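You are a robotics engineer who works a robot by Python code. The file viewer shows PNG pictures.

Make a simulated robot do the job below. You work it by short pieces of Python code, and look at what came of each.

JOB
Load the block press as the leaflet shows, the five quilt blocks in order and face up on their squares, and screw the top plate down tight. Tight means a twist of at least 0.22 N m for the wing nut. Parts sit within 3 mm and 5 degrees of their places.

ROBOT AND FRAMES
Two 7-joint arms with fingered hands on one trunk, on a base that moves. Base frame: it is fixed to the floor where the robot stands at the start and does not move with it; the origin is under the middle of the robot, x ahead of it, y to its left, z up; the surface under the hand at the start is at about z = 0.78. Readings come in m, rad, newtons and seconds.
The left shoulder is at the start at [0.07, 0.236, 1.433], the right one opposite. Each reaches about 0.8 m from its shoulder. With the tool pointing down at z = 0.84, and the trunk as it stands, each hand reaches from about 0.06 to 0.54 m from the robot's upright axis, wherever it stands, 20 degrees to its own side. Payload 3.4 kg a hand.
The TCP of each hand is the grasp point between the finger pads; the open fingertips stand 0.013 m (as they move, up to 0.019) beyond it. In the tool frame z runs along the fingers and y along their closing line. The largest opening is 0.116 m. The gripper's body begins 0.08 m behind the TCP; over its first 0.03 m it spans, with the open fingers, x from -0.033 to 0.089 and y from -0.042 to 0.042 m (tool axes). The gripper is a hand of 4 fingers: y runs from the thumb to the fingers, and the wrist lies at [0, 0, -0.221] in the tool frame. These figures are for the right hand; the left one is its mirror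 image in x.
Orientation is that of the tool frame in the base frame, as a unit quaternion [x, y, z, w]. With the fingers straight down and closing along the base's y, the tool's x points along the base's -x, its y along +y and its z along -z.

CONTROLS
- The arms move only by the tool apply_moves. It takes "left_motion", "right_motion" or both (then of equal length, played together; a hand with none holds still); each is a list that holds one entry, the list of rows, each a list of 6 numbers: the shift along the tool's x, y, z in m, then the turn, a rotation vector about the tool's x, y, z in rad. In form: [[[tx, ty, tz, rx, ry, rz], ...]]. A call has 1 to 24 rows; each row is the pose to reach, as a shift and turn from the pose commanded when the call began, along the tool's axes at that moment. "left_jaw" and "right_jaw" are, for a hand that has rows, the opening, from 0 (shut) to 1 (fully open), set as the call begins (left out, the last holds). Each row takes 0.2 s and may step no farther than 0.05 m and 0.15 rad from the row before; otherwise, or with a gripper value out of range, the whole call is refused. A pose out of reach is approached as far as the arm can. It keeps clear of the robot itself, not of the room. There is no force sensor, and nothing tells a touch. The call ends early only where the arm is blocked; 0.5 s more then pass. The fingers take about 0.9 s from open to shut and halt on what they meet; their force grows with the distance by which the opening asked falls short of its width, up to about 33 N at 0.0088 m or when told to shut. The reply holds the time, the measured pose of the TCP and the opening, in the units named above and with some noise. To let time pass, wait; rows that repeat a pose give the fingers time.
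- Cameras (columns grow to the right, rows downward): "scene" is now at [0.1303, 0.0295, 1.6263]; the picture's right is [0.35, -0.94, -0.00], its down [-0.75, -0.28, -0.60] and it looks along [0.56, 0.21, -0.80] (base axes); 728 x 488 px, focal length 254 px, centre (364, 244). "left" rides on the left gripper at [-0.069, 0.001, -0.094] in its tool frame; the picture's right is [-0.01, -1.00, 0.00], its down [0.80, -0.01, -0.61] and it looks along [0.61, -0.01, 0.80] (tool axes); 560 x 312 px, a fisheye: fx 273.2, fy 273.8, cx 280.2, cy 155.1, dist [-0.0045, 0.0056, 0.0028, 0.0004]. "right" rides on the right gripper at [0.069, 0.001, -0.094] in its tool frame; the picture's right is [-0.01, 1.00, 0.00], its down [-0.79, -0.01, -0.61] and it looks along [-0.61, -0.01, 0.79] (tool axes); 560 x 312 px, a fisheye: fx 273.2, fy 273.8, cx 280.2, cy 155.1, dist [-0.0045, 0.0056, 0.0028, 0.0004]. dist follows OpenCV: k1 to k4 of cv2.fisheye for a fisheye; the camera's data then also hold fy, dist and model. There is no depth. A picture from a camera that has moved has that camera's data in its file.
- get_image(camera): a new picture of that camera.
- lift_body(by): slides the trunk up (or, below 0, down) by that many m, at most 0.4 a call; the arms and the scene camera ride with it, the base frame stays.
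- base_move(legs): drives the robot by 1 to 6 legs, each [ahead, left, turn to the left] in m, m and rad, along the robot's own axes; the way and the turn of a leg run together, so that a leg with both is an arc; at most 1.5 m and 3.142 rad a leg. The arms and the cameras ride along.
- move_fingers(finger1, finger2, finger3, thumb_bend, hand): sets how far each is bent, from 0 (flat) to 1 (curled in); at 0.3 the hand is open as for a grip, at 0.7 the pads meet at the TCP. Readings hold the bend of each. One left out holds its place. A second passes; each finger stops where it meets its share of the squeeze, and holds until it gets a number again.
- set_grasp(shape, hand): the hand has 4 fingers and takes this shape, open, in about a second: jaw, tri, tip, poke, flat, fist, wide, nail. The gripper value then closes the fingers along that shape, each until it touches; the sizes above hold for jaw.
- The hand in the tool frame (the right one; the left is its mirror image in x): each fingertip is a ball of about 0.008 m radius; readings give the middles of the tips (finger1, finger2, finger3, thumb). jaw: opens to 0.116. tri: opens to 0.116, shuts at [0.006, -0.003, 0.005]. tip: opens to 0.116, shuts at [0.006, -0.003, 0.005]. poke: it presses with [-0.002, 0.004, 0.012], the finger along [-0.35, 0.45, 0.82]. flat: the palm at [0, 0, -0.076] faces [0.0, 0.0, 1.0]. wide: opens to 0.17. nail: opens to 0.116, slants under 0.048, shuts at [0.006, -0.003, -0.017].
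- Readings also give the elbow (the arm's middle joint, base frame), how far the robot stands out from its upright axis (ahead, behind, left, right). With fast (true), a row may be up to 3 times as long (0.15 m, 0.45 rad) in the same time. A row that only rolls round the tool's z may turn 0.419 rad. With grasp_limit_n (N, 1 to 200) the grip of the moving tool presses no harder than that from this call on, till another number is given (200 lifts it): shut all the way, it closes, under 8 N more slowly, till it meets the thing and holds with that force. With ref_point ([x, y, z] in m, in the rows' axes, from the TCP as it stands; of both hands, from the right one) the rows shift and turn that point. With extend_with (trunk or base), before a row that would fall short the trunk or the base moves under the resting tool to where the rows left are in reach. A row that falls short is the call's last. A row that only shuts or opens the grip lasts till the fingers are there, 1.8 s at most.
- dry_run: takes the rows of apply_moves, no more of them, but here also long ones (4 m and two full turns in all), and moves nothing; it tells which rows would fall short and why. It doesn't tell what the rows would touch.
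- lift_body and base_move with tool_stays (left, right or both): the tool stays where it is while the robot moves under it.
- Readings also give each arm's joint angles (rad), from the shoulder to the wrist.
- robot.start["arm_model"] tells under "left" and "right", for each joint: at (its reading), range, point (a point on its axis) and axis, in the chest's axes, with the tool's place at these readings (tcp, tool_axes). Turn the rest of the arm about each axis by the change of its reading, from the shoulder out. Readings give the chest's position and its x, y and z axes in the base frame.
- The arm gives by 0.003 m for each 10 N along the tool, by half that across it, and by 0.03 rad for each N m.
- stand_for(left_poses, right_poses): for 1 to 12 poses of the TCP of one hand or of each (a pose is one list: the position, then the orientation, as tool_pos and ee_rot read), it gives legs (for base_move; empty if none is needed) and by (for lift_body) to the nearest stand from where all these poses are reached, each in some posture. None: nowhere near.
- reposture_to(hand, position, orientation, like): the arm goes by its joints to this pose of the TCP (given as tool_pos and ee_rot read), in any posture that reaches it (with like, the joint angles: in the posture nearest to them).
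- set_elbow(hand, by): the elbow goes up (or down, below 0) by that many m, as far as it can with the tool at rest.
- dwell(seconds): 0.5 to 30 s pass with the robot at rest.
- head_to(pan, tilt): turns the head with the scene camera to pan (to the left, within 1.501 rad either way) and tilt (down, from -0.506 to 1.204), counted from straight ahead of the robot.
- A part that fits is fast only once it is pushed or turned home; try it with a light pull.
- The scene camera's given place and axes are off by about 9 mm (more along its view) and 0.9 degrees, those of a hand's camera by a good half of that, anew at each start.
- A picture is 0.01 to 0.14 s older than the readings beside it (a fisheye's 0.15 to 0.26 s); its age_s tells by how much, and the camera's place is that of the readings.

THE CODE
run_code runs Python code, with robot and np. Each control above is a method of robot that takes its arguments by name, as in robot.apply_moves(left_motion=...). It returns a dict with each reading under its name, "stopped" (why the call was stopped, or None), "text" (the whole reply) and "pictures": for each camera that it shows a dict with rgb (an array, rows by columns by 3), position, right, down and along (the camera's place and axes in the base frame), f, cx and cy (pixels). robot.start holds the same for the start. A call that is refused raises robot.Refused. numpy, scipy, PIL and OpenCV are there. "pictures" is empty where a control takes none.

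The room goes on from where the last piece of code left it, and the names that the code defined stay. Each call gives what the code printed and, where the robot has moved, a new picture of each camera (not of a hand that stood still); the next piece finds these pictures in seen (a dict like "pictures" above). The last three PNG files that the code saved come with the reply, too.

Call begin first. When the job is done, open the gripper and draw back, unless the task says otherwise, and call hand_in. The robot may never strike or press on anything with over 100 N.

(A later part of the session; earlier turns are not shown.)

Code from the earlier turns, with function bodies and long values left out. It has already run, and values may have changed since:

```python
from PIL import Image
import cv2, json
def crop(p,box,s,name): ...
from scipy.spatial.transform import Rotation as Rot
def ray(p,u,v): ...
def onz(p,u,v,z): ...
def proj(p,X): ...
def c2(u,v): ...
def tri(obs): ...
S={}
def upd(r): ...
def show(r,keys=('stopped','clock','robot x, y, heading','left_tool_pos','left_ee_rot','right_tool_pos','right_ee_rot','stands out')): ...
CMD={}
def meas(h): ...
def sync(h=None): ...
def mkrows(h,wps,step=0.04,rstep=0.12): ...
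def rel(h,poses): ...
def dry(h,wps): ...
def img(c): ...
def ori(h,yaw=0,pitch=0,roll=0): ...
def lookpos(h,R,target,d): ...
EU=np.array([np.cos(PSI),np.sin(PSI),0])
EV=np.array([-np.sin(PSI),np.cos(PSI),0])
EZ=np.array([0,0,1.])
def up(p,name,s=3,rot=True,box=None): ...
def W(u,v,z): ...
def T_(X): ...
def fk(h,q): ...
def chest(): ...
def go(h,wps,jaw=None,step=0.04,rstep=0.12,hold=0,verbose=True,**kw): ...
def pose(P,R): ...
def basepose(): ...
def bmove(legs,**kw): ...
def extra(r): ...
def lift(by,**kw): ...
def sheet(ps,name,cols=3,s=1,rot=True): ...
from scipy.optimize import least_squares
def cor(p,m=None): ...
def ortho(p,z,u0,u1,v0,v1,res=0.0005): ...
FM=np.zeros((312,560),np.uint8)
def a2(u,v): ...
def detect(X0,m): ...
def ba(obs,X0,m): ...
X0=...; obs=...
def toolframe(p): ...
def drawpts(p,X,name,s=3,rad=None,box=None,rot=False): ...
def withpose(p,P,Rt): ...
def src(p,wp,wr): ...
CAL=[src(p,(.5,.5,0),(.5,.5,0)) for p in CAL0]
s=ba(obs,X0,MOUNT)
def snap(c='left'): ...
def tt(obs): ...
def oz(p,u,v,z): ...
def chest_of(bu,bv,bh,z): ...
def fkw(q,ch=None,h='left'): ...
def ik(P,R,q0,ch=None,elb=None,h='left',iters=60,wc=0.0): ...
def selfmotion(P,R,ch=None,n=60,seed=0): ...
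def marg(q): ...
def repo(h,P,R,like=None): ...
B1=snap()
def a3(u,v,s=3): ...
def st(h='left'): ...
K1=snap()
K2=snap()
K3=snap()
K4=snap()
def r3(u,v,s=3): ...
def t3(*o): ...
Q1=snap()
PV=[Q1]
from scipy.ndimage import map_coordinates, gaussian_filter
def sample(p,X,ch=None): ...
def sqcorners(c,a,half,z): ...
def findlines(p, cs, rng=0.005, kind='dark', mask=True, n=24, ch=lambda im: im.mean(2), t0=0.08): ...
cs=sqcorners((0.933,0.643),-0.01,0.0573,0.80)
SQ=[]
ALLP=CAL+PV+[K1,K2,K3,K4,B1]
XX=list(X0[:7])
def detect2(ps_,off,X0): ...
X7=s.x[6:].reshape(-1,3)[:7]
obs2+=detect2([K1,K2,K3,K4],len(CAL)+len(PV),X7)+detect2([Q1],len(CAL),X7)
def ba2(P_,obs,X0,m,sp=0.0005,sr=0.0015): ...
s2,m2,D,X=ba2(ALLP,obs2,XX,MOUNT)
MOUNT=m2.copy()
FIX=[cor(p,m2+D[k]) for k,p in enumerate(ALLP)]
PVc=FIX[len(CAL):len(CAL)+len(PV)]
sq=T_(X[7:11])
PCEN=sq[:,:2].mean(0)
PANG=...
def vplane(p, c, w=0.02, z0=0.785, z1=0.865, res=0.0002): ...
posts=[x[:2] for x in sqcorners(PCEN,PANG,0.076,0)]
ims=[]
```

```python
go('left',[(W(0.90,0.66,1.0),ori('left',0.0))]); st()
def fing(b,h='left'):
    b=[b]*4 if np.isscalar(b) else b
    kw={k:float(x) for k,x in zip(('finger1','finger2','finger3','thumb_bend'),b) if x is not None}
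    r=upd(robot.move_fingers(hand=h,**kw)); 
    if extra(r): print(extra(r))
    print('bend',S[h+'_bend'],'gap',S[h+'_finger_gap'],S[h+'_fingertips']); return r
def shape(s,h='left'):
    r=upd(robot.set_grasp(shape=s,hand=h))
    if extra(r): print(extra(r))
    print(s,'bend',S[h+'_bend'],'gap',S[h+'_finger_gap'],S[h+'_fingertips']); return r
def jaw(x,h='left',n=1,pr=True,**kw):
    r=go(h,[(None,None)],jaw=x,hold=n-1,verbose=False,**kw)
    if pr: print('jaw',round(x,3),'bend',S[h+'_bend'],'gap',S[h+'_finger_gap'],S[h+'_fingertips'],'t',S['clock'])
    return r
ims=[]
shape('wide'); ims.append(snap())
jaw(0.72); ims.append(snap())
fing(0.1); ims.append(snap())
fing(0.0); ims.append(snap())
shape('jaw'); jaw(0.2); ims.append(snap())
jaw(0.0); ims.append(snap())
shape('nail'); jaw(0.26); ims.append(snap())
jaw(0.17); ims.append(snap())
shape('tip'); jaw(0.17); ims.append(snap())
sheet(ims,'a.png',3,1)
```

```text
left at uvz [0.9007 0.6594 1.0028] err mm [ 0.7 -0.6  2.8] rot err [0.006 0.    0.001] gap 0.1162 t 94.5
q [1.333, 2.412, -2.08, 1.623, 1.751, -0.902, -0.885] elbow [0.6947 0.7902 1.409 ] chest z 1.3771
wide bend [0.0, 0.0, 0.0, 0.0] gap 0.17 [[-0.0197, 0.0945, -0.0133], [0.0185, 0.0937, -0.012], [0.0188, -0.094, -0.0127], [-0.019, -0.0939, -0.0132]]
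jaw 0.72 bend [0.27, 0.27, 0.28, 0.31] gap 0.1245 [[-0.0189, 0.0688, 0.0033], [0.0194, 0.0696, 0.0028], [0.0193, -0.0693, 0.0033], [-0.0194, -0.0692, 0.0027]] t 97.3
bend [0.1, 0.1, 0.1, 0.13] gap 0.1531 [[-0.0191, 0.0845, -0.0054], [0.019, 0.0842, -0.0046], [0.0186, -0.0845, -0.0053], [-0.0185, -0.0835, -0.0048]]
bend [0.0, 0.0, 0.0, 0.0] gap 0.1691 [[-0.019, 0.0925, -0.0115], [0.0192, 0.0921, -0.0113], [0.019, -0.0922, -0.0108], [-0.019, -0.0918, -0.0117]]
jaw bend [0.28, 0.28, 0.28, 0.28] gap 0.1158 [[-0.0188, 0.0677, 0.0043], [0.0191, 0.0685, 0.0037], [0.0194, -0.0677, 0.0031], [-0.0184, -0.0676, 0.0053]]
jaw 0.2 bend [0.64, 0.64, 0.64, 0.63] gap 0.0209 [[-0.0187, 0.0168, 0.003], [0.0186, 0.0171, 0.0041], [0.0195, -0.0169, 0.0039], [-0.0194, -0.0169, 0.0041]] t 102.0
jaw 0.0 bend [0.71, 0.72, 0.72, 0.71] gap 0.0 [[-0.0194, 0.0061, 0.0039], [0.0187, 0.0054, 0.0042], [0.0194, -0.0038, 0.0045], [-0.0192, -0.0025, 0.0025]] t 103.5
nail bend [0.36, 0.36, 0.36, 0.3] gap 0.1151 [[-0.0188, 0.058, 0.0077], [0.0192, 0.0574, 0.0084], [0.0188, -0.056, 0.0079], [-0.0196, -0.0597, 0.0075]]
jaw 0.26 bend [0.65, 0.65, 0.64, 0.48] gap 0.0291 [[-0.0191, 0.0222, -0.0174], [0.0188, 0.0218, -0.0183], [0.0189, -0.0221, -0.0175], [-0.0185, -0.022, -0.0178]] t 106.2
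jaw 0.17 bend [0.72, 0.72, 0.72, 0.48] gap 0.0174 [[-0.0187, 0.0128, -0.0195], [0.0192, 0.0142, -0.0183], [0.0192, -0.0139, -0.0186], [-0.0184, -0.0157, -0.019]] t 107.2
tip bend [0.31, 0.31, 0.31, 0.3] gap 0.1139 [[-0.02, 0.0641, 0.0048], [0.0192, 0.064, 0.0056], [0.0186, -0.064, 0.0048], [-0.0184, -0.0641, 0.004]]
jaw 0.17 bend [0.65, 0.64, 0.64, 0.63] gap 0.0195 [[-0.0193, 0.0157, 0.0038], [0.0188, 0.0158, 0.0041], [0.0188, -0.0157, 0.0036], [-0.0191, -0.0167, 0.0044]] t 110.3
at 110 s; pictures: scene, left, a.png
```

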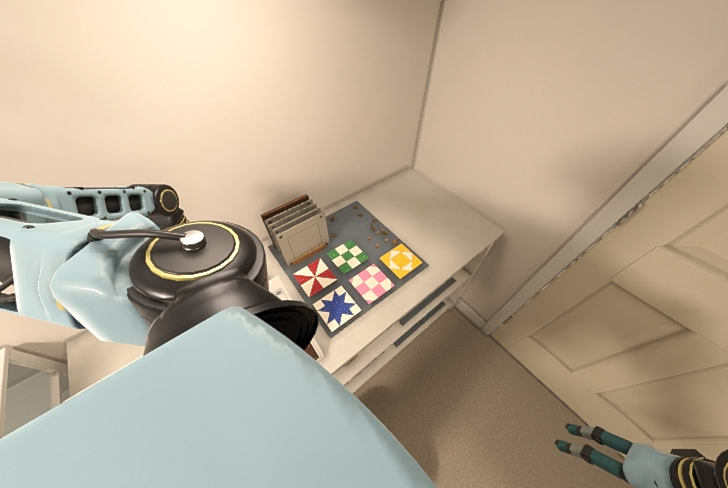

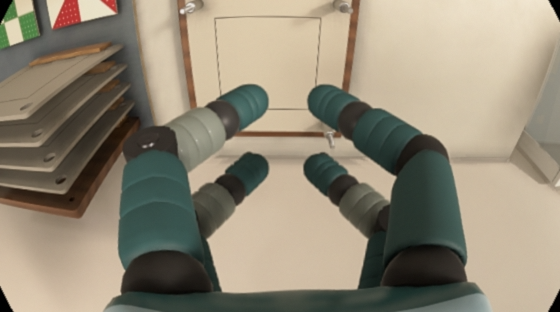

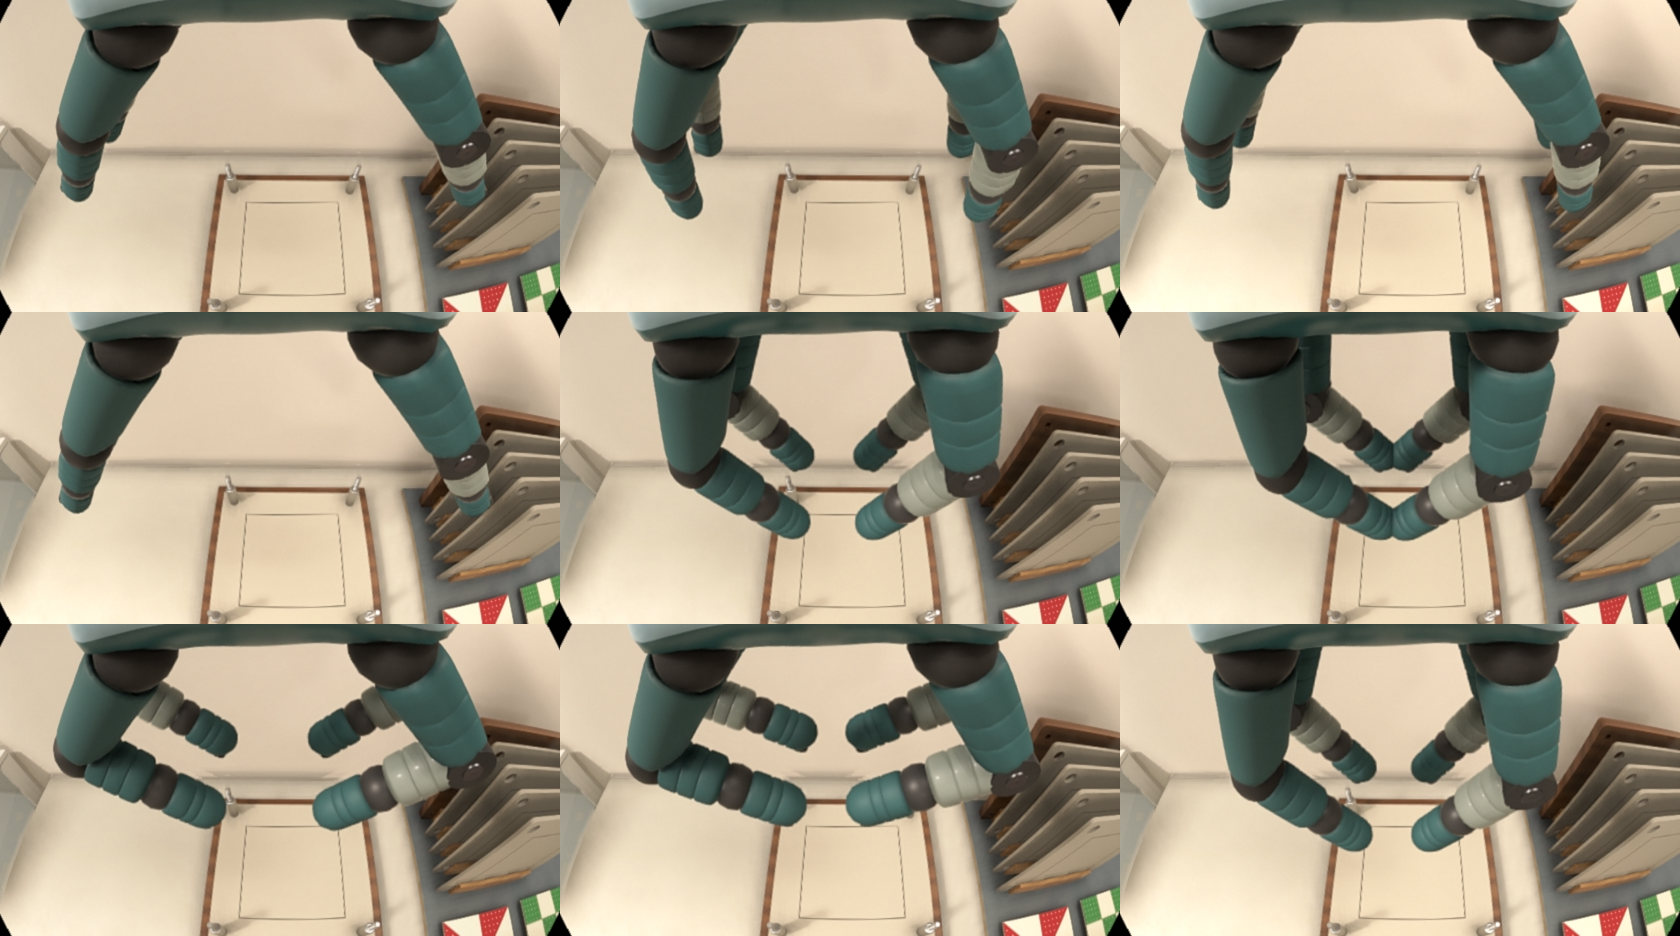

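```python
shape('jaw')
ims=[];PATH=[]
for a,b in [(0.3,0.7),(0.3,0.8),(0.35,0.9),(0.4,1.0),(0.45,0.95),(0.5,0.85),(0.55,0.75),(0.6,0.65)]:
    fing([a,a,b,b]); t=np.array(S['left_fingertips']); PATH.append((a,t[:2].mean(0))); PATH.append((b,t[2:].mean(0)*[1,-1,1])); ims.append(snap())
for b,t in sorted(PATH,key=lambda x:x[0]): print(b,t[1:])
sheet(ims,'a.png',3,1)
```

```text
jaw bend [0.31, 0.31, 0.31, 0.3] gap 0.116 [[-0.0191, 0.0644, 0.0061], [0.0189, 0.0649, 0.0063], [0.0187, -0.0631, 0.0064], [-0.0189, -0.0648, 0.0053]]
bend [0.3, 0.3, 0.68, 0.7] gap 0.0589 [[-0.0186, 0.0659, 0.0045], [0.0187, 0.066, 0.0049], [0.0182, -0.01, 0.006], [-0.0194, -0.0081, 0.0048]]
bend [0.3, 0.3, 0.79, 0.8] gap 0.0469 [[-0.0186, 0.0659, 0.0045], [0.0187, 0.066, 0.0049], [0.0195, 0.0063, -0.0065], [-0.0187, 0.0051, -0.0019]]
bend [0.34, 0.35, 0.89, 0.9] gap 0.032 [[-0.0191, 0.0595, 0.0051], [0.0189, 0.0588, 0.0047], [0.0191, 0.0169, -0.0215], [-0.0194, 0.0157, -0.0112]]
bend [0.4, 0.4, 0.99, 1.0] gap 0.0236 [[-0.019, 0.0519, 0.0052], [0.0186, 0.0525, 0.0051], [0.0187, 0.0204, -0.0391], [-0.0186, 0.0236, -0.0224]]
bend [0.45, 0.45, 0.95, 0.95] gap 0.0171 [[-0.0186, 0.0442, 0.005], [0.0194, 0.0437, 0.0046], [0.0192, 0.0219, -0.0344], [-0.0186, 0.021, -0.0168]]
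bend [0.5, 0.5, 0.86, 0.85] gap 0.0139 [[-0.0192, 0.0371, 0.0049], [0.0189, 0.0379, 0.0049], [0.0192, 0.014, -0.0178], [-0.0184, 0.011, -0.0078]]
bend [0.55, 0.55, 0.76, 0.75] gap 0.016 [[-0.0185, 0.0297, 0.0042], [0.0195, 0.0299, 0.0056], [0.0186, 0.0018, -0.0016], [-0.0189, -0.0011, 0.0002]]
bend [0.6, 0.6, 0.65, 0.65] gap 0.0234 [[-0.019, 0.0231, 0.0052], [0.0185, 0.023, 0.0046], [0.0188, -0.0151, 0.0043], [-0.0189, -0.0143, 0.0048]]
0.3 [0.066  0.0047]
0.3 [0.066  0.0047]
0.35 [0.0591 0.0049]
0.4 [0.0522 0.0052]
0.45 [0.044  0.0048]
0.5 [0.0375 0.0049]
0.55 [0.0298 0.0049]
0.6 [0.0231 0.0049]
0.65 [0.0147 0.0046]
0.7 [0.009  0.0054]
0.75 [-0.0003 -0.0007]
0.8 [-0.0057 -0.0042]
0.85 [-0.0125 -0.0128]
0.9 [-0.0163 -0.0163]
0.95 [-0.0215 -0.0256]
1.0 [-0.022  -0.0307]
at 119 s; pictures: scene, left, a.png
```

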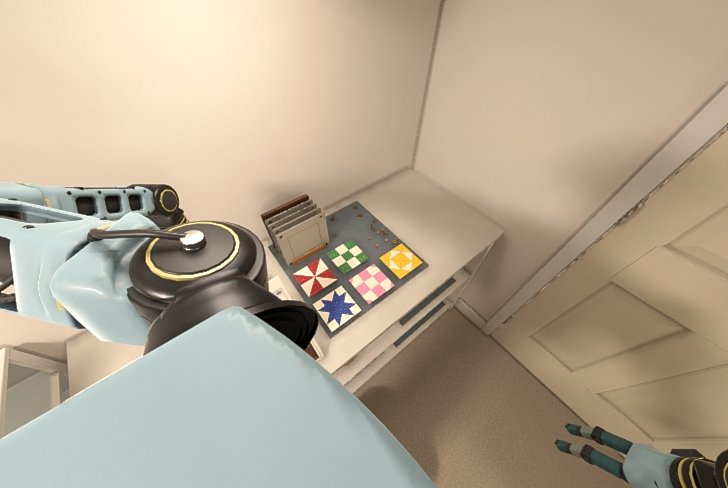

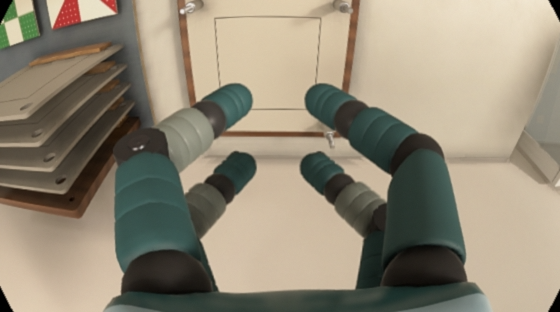

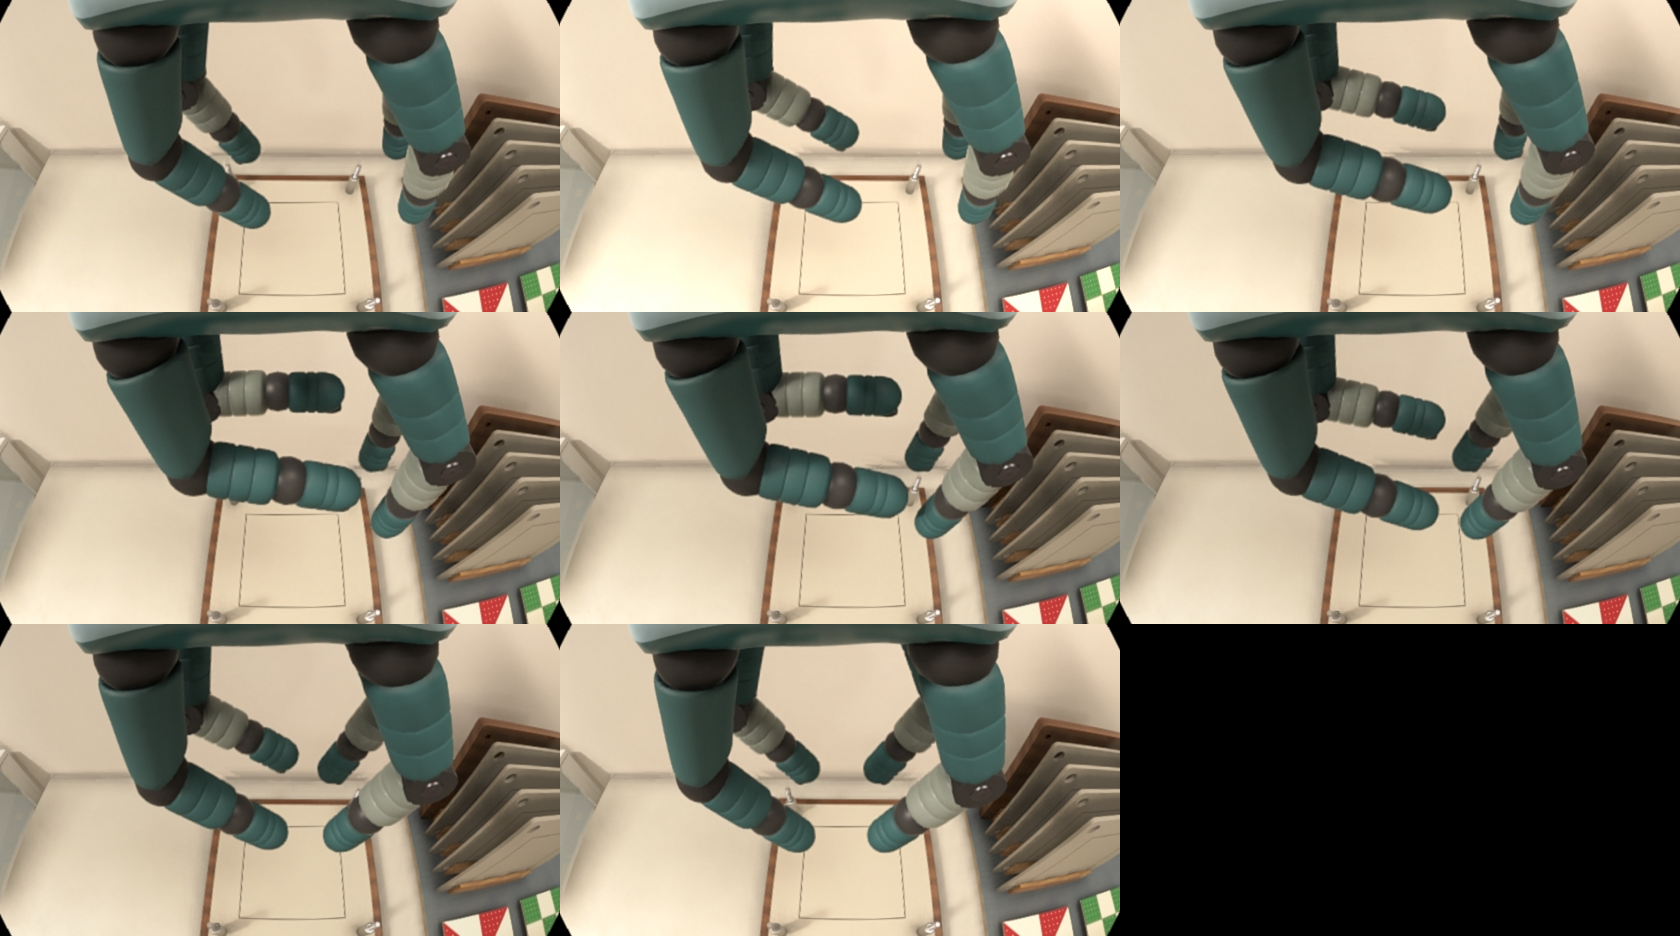

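```python
def toolplane(p,x=-0.019,y=(-0.08,0.08),z=(-0.08,0.03),res=0.0004,grid=True):
    P,Rt=toolframe(p); ys=np.arange(y[0],y[1],res); zs=np.arange(z[0],z[1],res)
    X=P+x*Rt[:,0]+ys[None,:,None]*Rt[:,1]+zs[:,None,None]*Rt[:,2]
    im,_=sample(p,X); im=np.clip(im,0,255).astype(np.uint8).copy()
    if grid:
        for g in np.arange(-0.1,0.1,0.01):
            j=int(round((g-y[0])/res)); i=int(round((g-z[0])/res)); c=(255,0,0) if abs(g)<1e-6 else (255,255,255)
            if 0<=j<im.shape[1]: im[:,j]=0.6*im[:,j]+0.4*np.array(c)
            if 0<=i<im.shape[0]: im[i]=0.6*im[i]+0.4*np.array(c)
    return im
ims2=[]
for a,b in [(0.7,0.55),(0.75,0.55),(0.78,0.55),(0.81,0.55),(0.84,0.52),(0.78,0.58)]:
    fing([a,a,b,b]); ims2.append(snap())
sheet([toolplane(p,res=0.0003) for p in ims2],'a.png',3,1,False)
```

```text
bend [0.7, 0.7, 0.55, 0.56] gap 0.0228 [[-0.0181, 0.0076, 0.0054], [0.0197, 0.008, 0.0055], [0.0191, -0.03, 0.0054], [-0.0192, -0.029, 0.0049]]
bend [0.75, 0.75, 0.55, 0.56] gap 0.0152 [[-0.0193, -0.0001, -0.0003], [0.0192, 0.0002, -0.0012], [0.0191, -0.03, 0.0054], [-0.0192, -0.029, 0.0049]]
bend [0.78, 0.78, 0.55, 0.56] gap 0.0115 [[-0.0193, -0.0055, -0.0056], [0.0191, -0.005, -0.004], [0.0191, -0.03, 0.0054], [-0.0192, -0.029, 0.0049]]
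bend [0.81, 0.81, 0.55, 0.56] gap 0.0098 [[-0.0196, -0.0089, -0.0092], [0.0192, -0.0096, -0.0084], [0.0191, -0.03, 0.0054], [-0.0192, -0.029, 0.0049]]
bend [0.84, 0.84, 0.52, 0.52] gap 0.0139 [[-0.0186, -0.0128, -0.0139], [0.0188, -0.0121, -0.0142], [0.0186, -0.0338, 0.0052], [-0.0198, -0.0335, 0.0049]]
bend [0.79, 0.78, 0.57, 0.57] gap 0.009 [[-0.019, -0.005, -0.0055], [0.0189, -0.0056, -0.0057], [0.0189, -0.0268, 0.0052], [-0.0187, -0.0274, 0.0054]]
at 124 s; pictures: scene, left, a.png
```

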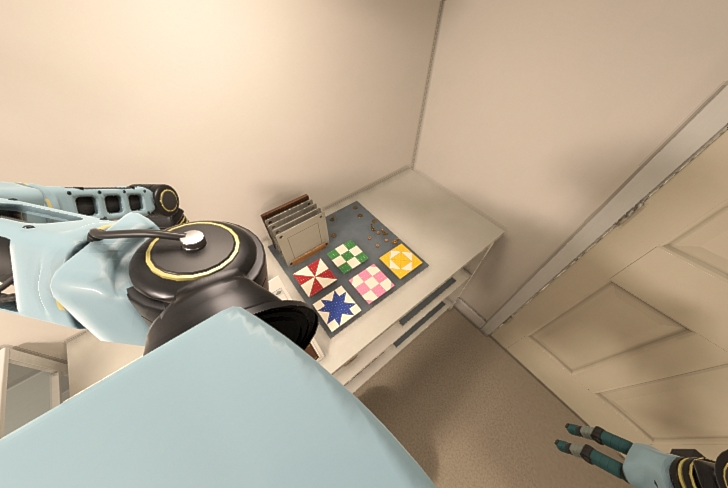

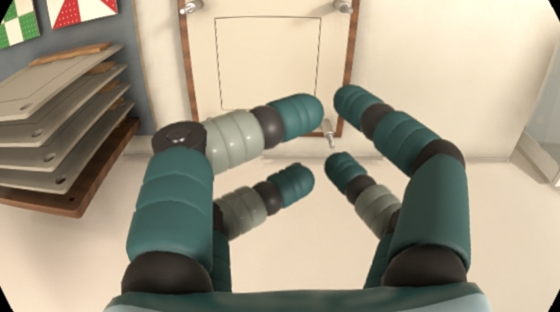

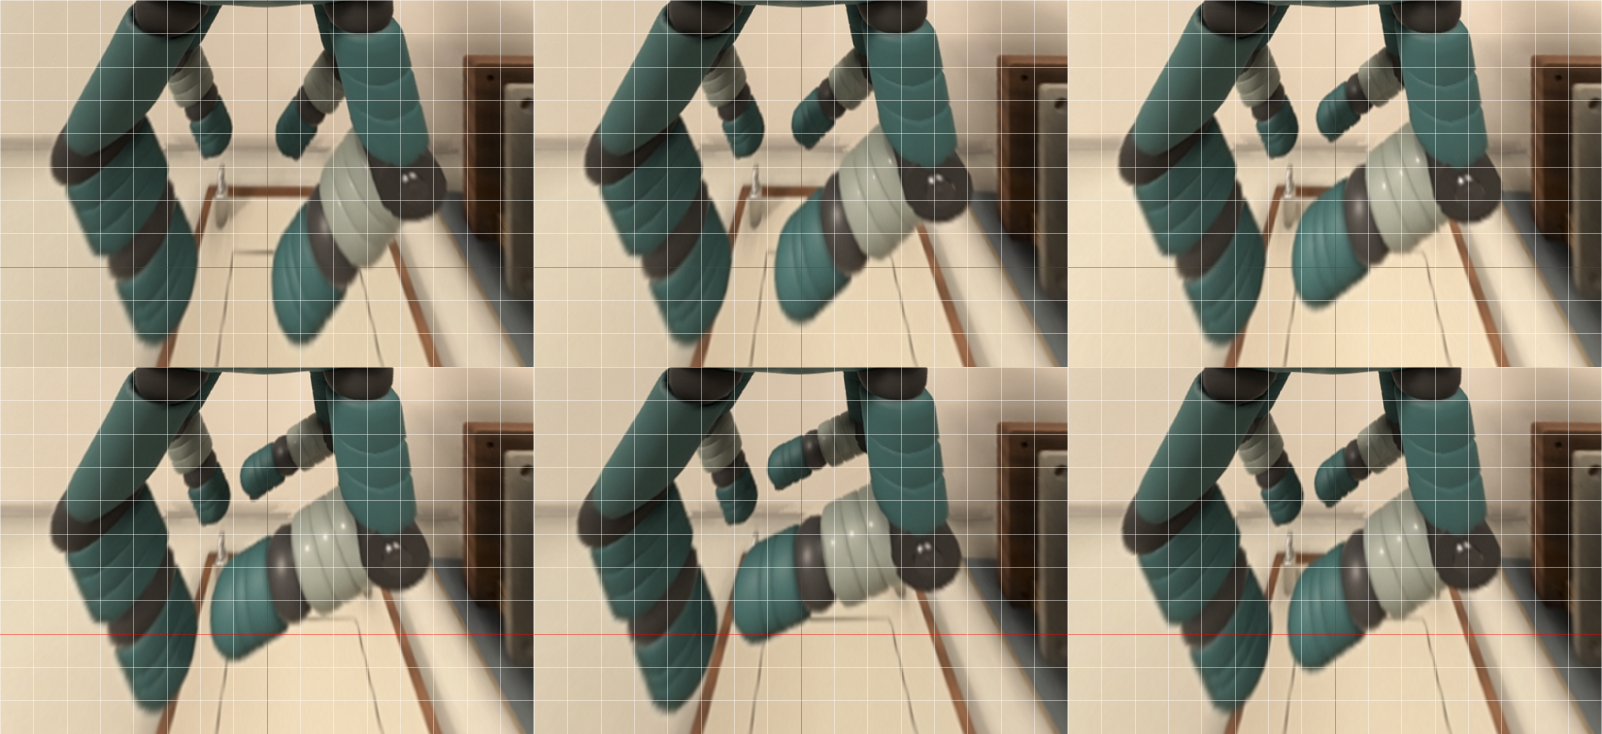

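```python
shape('jaw')
sync()
print(T_(S['right_tool_pos']),S['right_joint angles'])
r=upd(robot.head_to(pan=-0.3,tilt=0.7))
Pr,Rr=CMD['right']
go('right',[(Pr+W(0.08,-0.03,0.1),Rot.from_euler('z',1.2)*Rr)],hold=1)
sA=img('scene'); PA=meas('right')
pp=proj(sA,PA[0]+PA[1].apply([0,0,-0.1]))[0]; print(pp)
def drawaxes(p,P,R,name,s=5,w=110):
    pp=proj(p,P+R.apply([0,0,-0.1]))[0]
    im=cv2.resize(p['rgb'],None,fx=s,fy=s,interpolation=cv2.INTER_CUBIC).copy()
    for z in (0,-0.05,-0.1,-0.15,-0.2,-0.25):
        for x in (-0.1,-0.05,0,0.05,0.1):
            u,v=proj(p,P+R.apply([x,0,z]))[0]; cv2.circle(im,(int(u*s),int(v*s)),4,(255,0,0) if x else (0,255,0),-1)
    u,v=pp; Image.fromarray(im).crop((int((u-w)*s),int((v-w)*s),int((u+w)*s),int((v+w)*s))).save(name)
drawaxes(sA,*PA,'a.png')
```

```text
jaw bend [0.31, 0.33, 0.32, 0.3] gap 0.1139 [[-0.0185, 0.0655, 0.0054], [0.0188, 0.0617, 0.0061], [0.0194, -0.0625, 0.0051], [-0.0188, -0.0655, 0.0043]]
[0.0456 0.2887 1.0319] [0.272, 0.571, -0.457, 2.054, 0.688, -1.97, -0.89]
right at uvz [0.1257 0.2588 1.1323] err mm [0.1 0.1 0.4] rot err [0.002 0.004 0.003] gap 0.116 t 129.6
[369.3846 291.3429]
at 130 s; pictures: scene, right, left, a.png
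```

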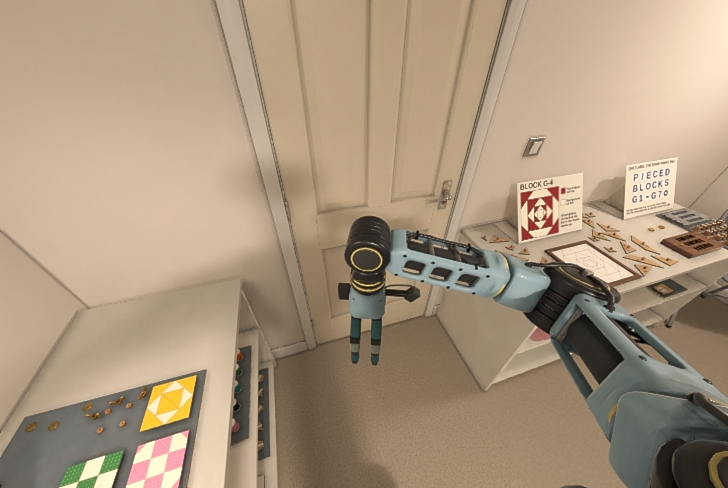

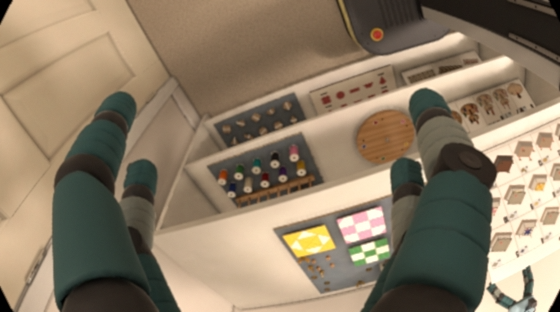

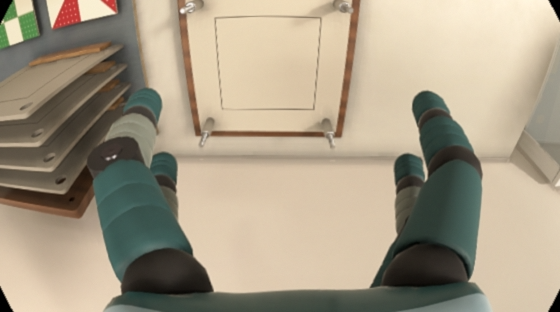

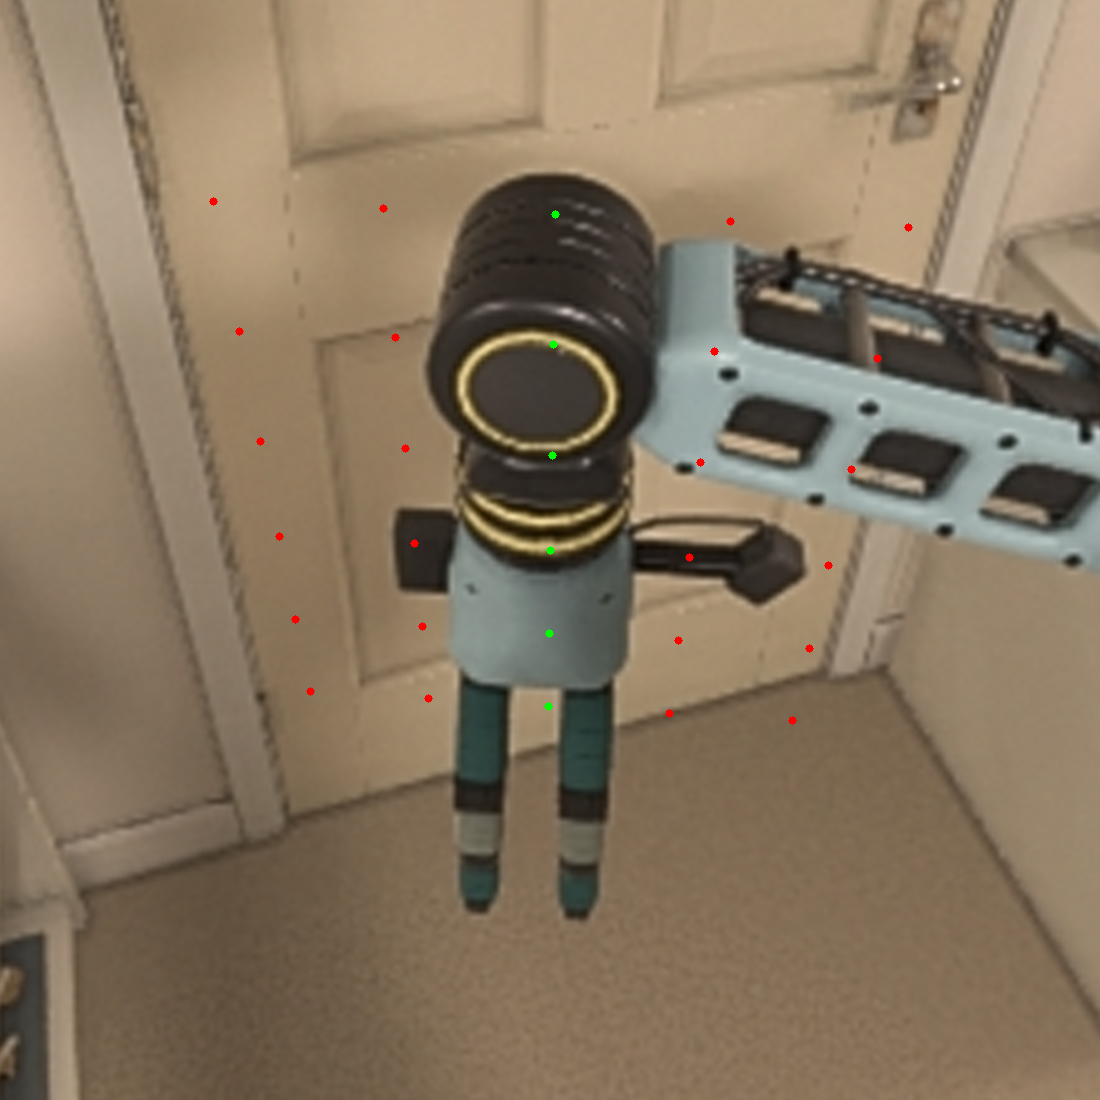

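```python
def settle(t=0.5): return upd(robot.dwell(seconds=t))
def look(t=0.5):
    settle(t); return snap()
r=upd(robot.head_to(pan=0.75,tilt=1.0))
go('left',[(W(0.90,0.66,1.03),ori('left',0.0))])
bmove([[0.14,0,0]]); lift(-0.04)
go('left',[(W(0.86,0.50,1.01),ori('left',0.0)),(W(0.78,0.408,1.0),None),(W(0.765,0.408,0.87),None)]); st()
shape('wide')
p=look()
BLK={'red':(0.796,0.408),'blue':(0.652,0.428),'green':(0.797,0.264),'yellow':(0.655,0.122),'pink':(0.652,0.267)}
def edgefit(p,cs,rng,mask=None,n=24,t0=0.06):
    # colour-gradient edges of a square lying in a level plane
    L=[]
    for k in range(4):
        a,b=np.array(cs[k]),np.array(cs[(k+1)%4]); d=(b-a)/np.linalg.norm(b-a); nrm=np.array([-d[1],d[0],0])
        ts=np.linspace(t0,1-t0,n); ss=np.arange(-rng,rng,0.0001)
        G=a+ts[:,None,None]*(b-a)+ss[None,:,None]*nrm
        X=G[...,0:1]*EU+G[...,1:2]*EV+G[...,2:3]*EZ
        val,px=sample(p,X); pts=[]
        for i in range(n):
            g=gaussian_filter(val[i],(3,0)); sc=np.linalg.norm(np.gradient(g,axis=0),axis=1)
            j=np.argmax(sc[5:-5])+5; u,v=px[i,j]
            if not(2<u<558 and 2<v<310): continue
            if mask is not None and mask[int(v),int(u)]: continue
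            pts.append((ts[i],ss[j]))
        L.append([a+t*(b-a)+s_*nrm for t,s_ in pts])
    return L
def fitsq(p,c,a,z,half=0.057,rng=0.006,mask=None,fixhalf=False):
    x=np.r_[c,a,half]
    for rg in (rng,0.0025):
        L=edgefit(p,sqcorners(x[:2],x[2],x[3],z),rg,mask)
        def f(x):
            e1=np.array([np.cos(x[2]),np.sin(x[2])]); e2=np.array([-e1[1],e1[0]]); r=[]
            for pts,nn in zip(L,(e1,-e2,-e1,e2)):
                if pts: r.append((np.array(pts)[:,:2]-x[:2])@nn-x[3])
            return np.r_[np.concatenate(r)*1e3,(x[3]-half)*(1e5 if fixhalf else 10)]
        s=least_squares(f,x,loss='cauchy',f_scale=0.3,x_scale=1e-3); x=s.x
    return x,[len(l) for l in L],round(float(np.median(np.abs(s.fun))),2)
def drawsq(p,x,z,name,s=3):
    cs=sqcorners(x[:2],x[2],x[3],z)
    drawpts(p,[W(*(cs[k]+t*(cs[k-1]-cs[k]))) for k in range(4) for t in np.linspace(0,1,12)],name,s,rot=True)
x=fitsq(p,BLK['red'],0,0.8); print(x); drawsq(p,x[0],0.8,'a.png')
```

```text
left at uvz [0.8992 0.6617 1.029 ] err mm [-0.8  1.7 -1. ] rot err [-0.006 -0.    -0.005] gap 0.1158 t 132.1
base u,v,h [ 0.2538  0.5414 -1.585 ] t 134.0
chest [0.2552 0.5389 1.343 ]
left at uvz [0.7653 0.4083 0.8695] err mm [ 0.3  0.3 -0.5] rot err [-0.     0.004  0.005] gap 0.1158 t 138.0
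q [0.843, 1.908, -2.051, 1.93, 1.285, -0.396, 0.161] elbow [0.7551 0.5234 1.375 ] chest z 1.3392
wide bend [0.0, 0.0, 0.0, 0.08] gap 0.1675 [[-0.0186, 0.0939, -0.0129], [0.0192, 0.0943, -0.0132], [0.0186, -0.0943, -0.0127], [-0.0187, -0.0921, -0.0119]]
(array([ 0.7961,  0.4083, -0.0185,  0.0572]), [24, 24, 24, 24], 0.11)
at 139 s; pictures: scene, right, left, a.png
```

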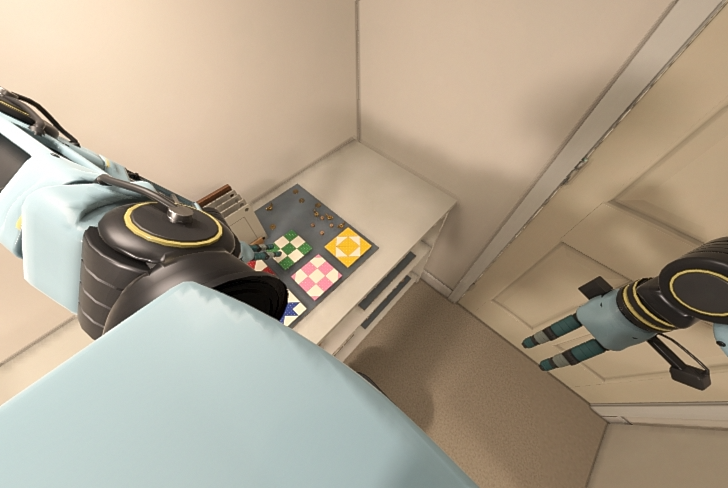

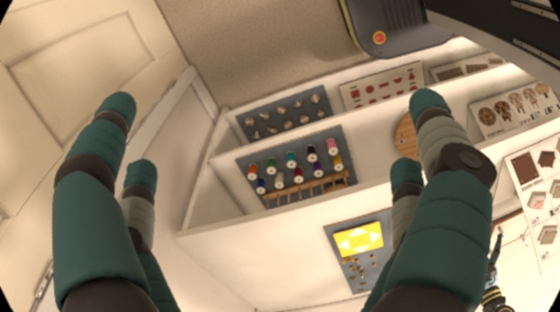

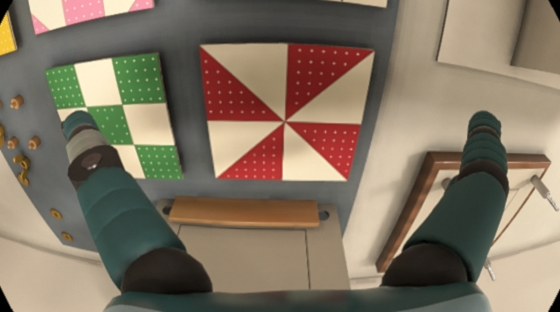

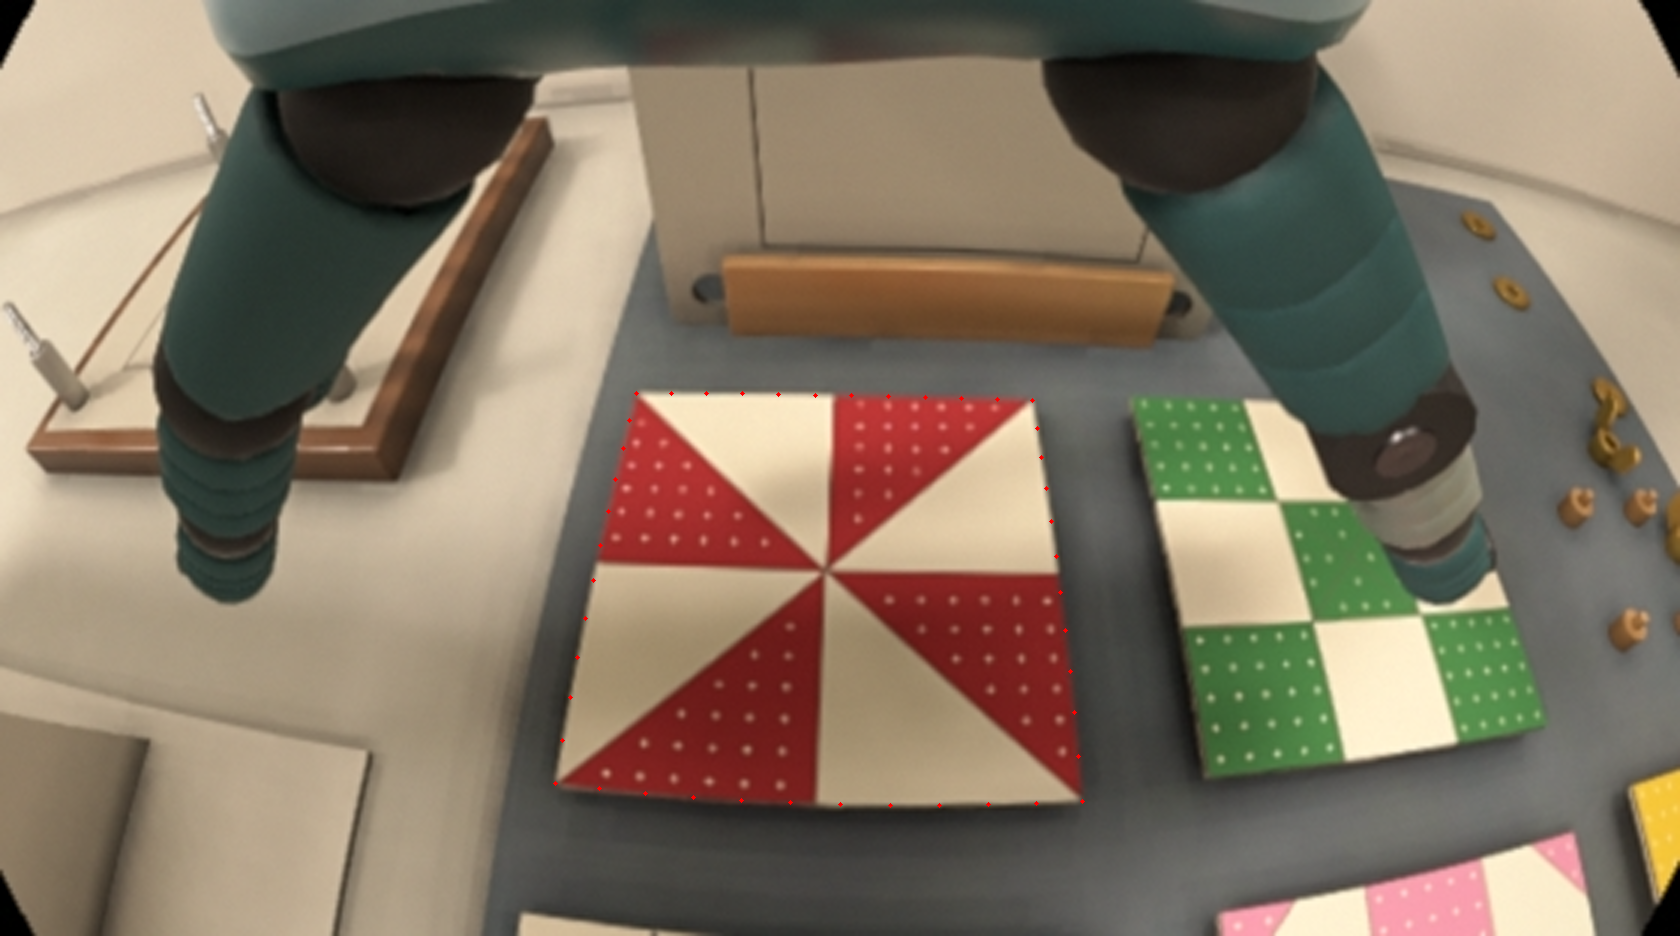

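```python
xb=x[0].copy()
def precise(P,R,n=2,tol=0.0005,verbose=True):
    # re-aim so that the measured pose meets the wanted one
    for i in range(n):
        Pm,Rm=meas('left'); e=P-Pm; er=(R*Rm.inv()).as_rotvec()
        if np.linalg.norm(e)<tol and np.linalg.norm(er)<0.004: break
        go('left',[(CMD['left'][0]+0.8*e,Rot.from_rotvec(0.7*er)*CMD['left'][1])],hold=1,verbose=False)
    Pm,Rm=meas('left')
    if verbose: print('precise err mm',np.round(T_(Pm-P)*1e3,1),'mrad',np.round(T_((Rm*R.inv()).as_rotvec())*1e3,1))
R=ori('left',xb[2])
go('left',[(W(xb[0],xb[1],0.83),R)],jaw=0.74,hold=1)
print(S['left_fingertips'])
go('left',[(W(xb[0],xb[1],0.806),R)],step=0.008,hold=1)
precise(W(xb[0],xb[1],0.806),R)
p1=look(); up(p1,'a.png')
jaw(0.0,grasp_limit_n=7,n=3)
p2=look(); up(p2,'b.png'); print(S['left_fingertips'],S['left_finger_gap'])
```

```text
left at uvz [0.7976 0.407  0.829 ] err mm [ 1.6 -1.3 -1. ] rot err [ 0.002 -0.004  0.006] gap 0.1108 t 140.6
[[-0.0191, 0.0577, 0.0068], [0.0192, 0.0577, 0.0069], [0.0184, -0.0578, 0.0073], [-0.0195, -0.0611, 0.0066]]
left at uvz [0.7981 0.4068 0.8048] err mm [ 2.  -1.6 -1.2] rot err [ 0.002 -0.004  0.006] gap 0.1269 t 142.0
precise err mm [-1.1  0.7 -0.4] mrad [-2.1  1.9 -2.5]
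jaw 0.0 bend [0.32, 0.32, 0.32, 0.32] gap 0.1116 [[-0.0184, 0.0638, 0.0051], [0.0183, 0.0618, 0.0057], [0.0193, -0.0635, 0.0047], [-0.0192, -0.0621, 0.0049]] t 145.0
[[-0.0184, 0.0638, 0.0051], [0.0183, 0.0618, 0.0057], [0.0193, -0.0635, 0.0047], [-0.0192, -0.0621, 0.0049]] 0.1117
at 146 s; pictures: scene, left, a.png, b.png
```

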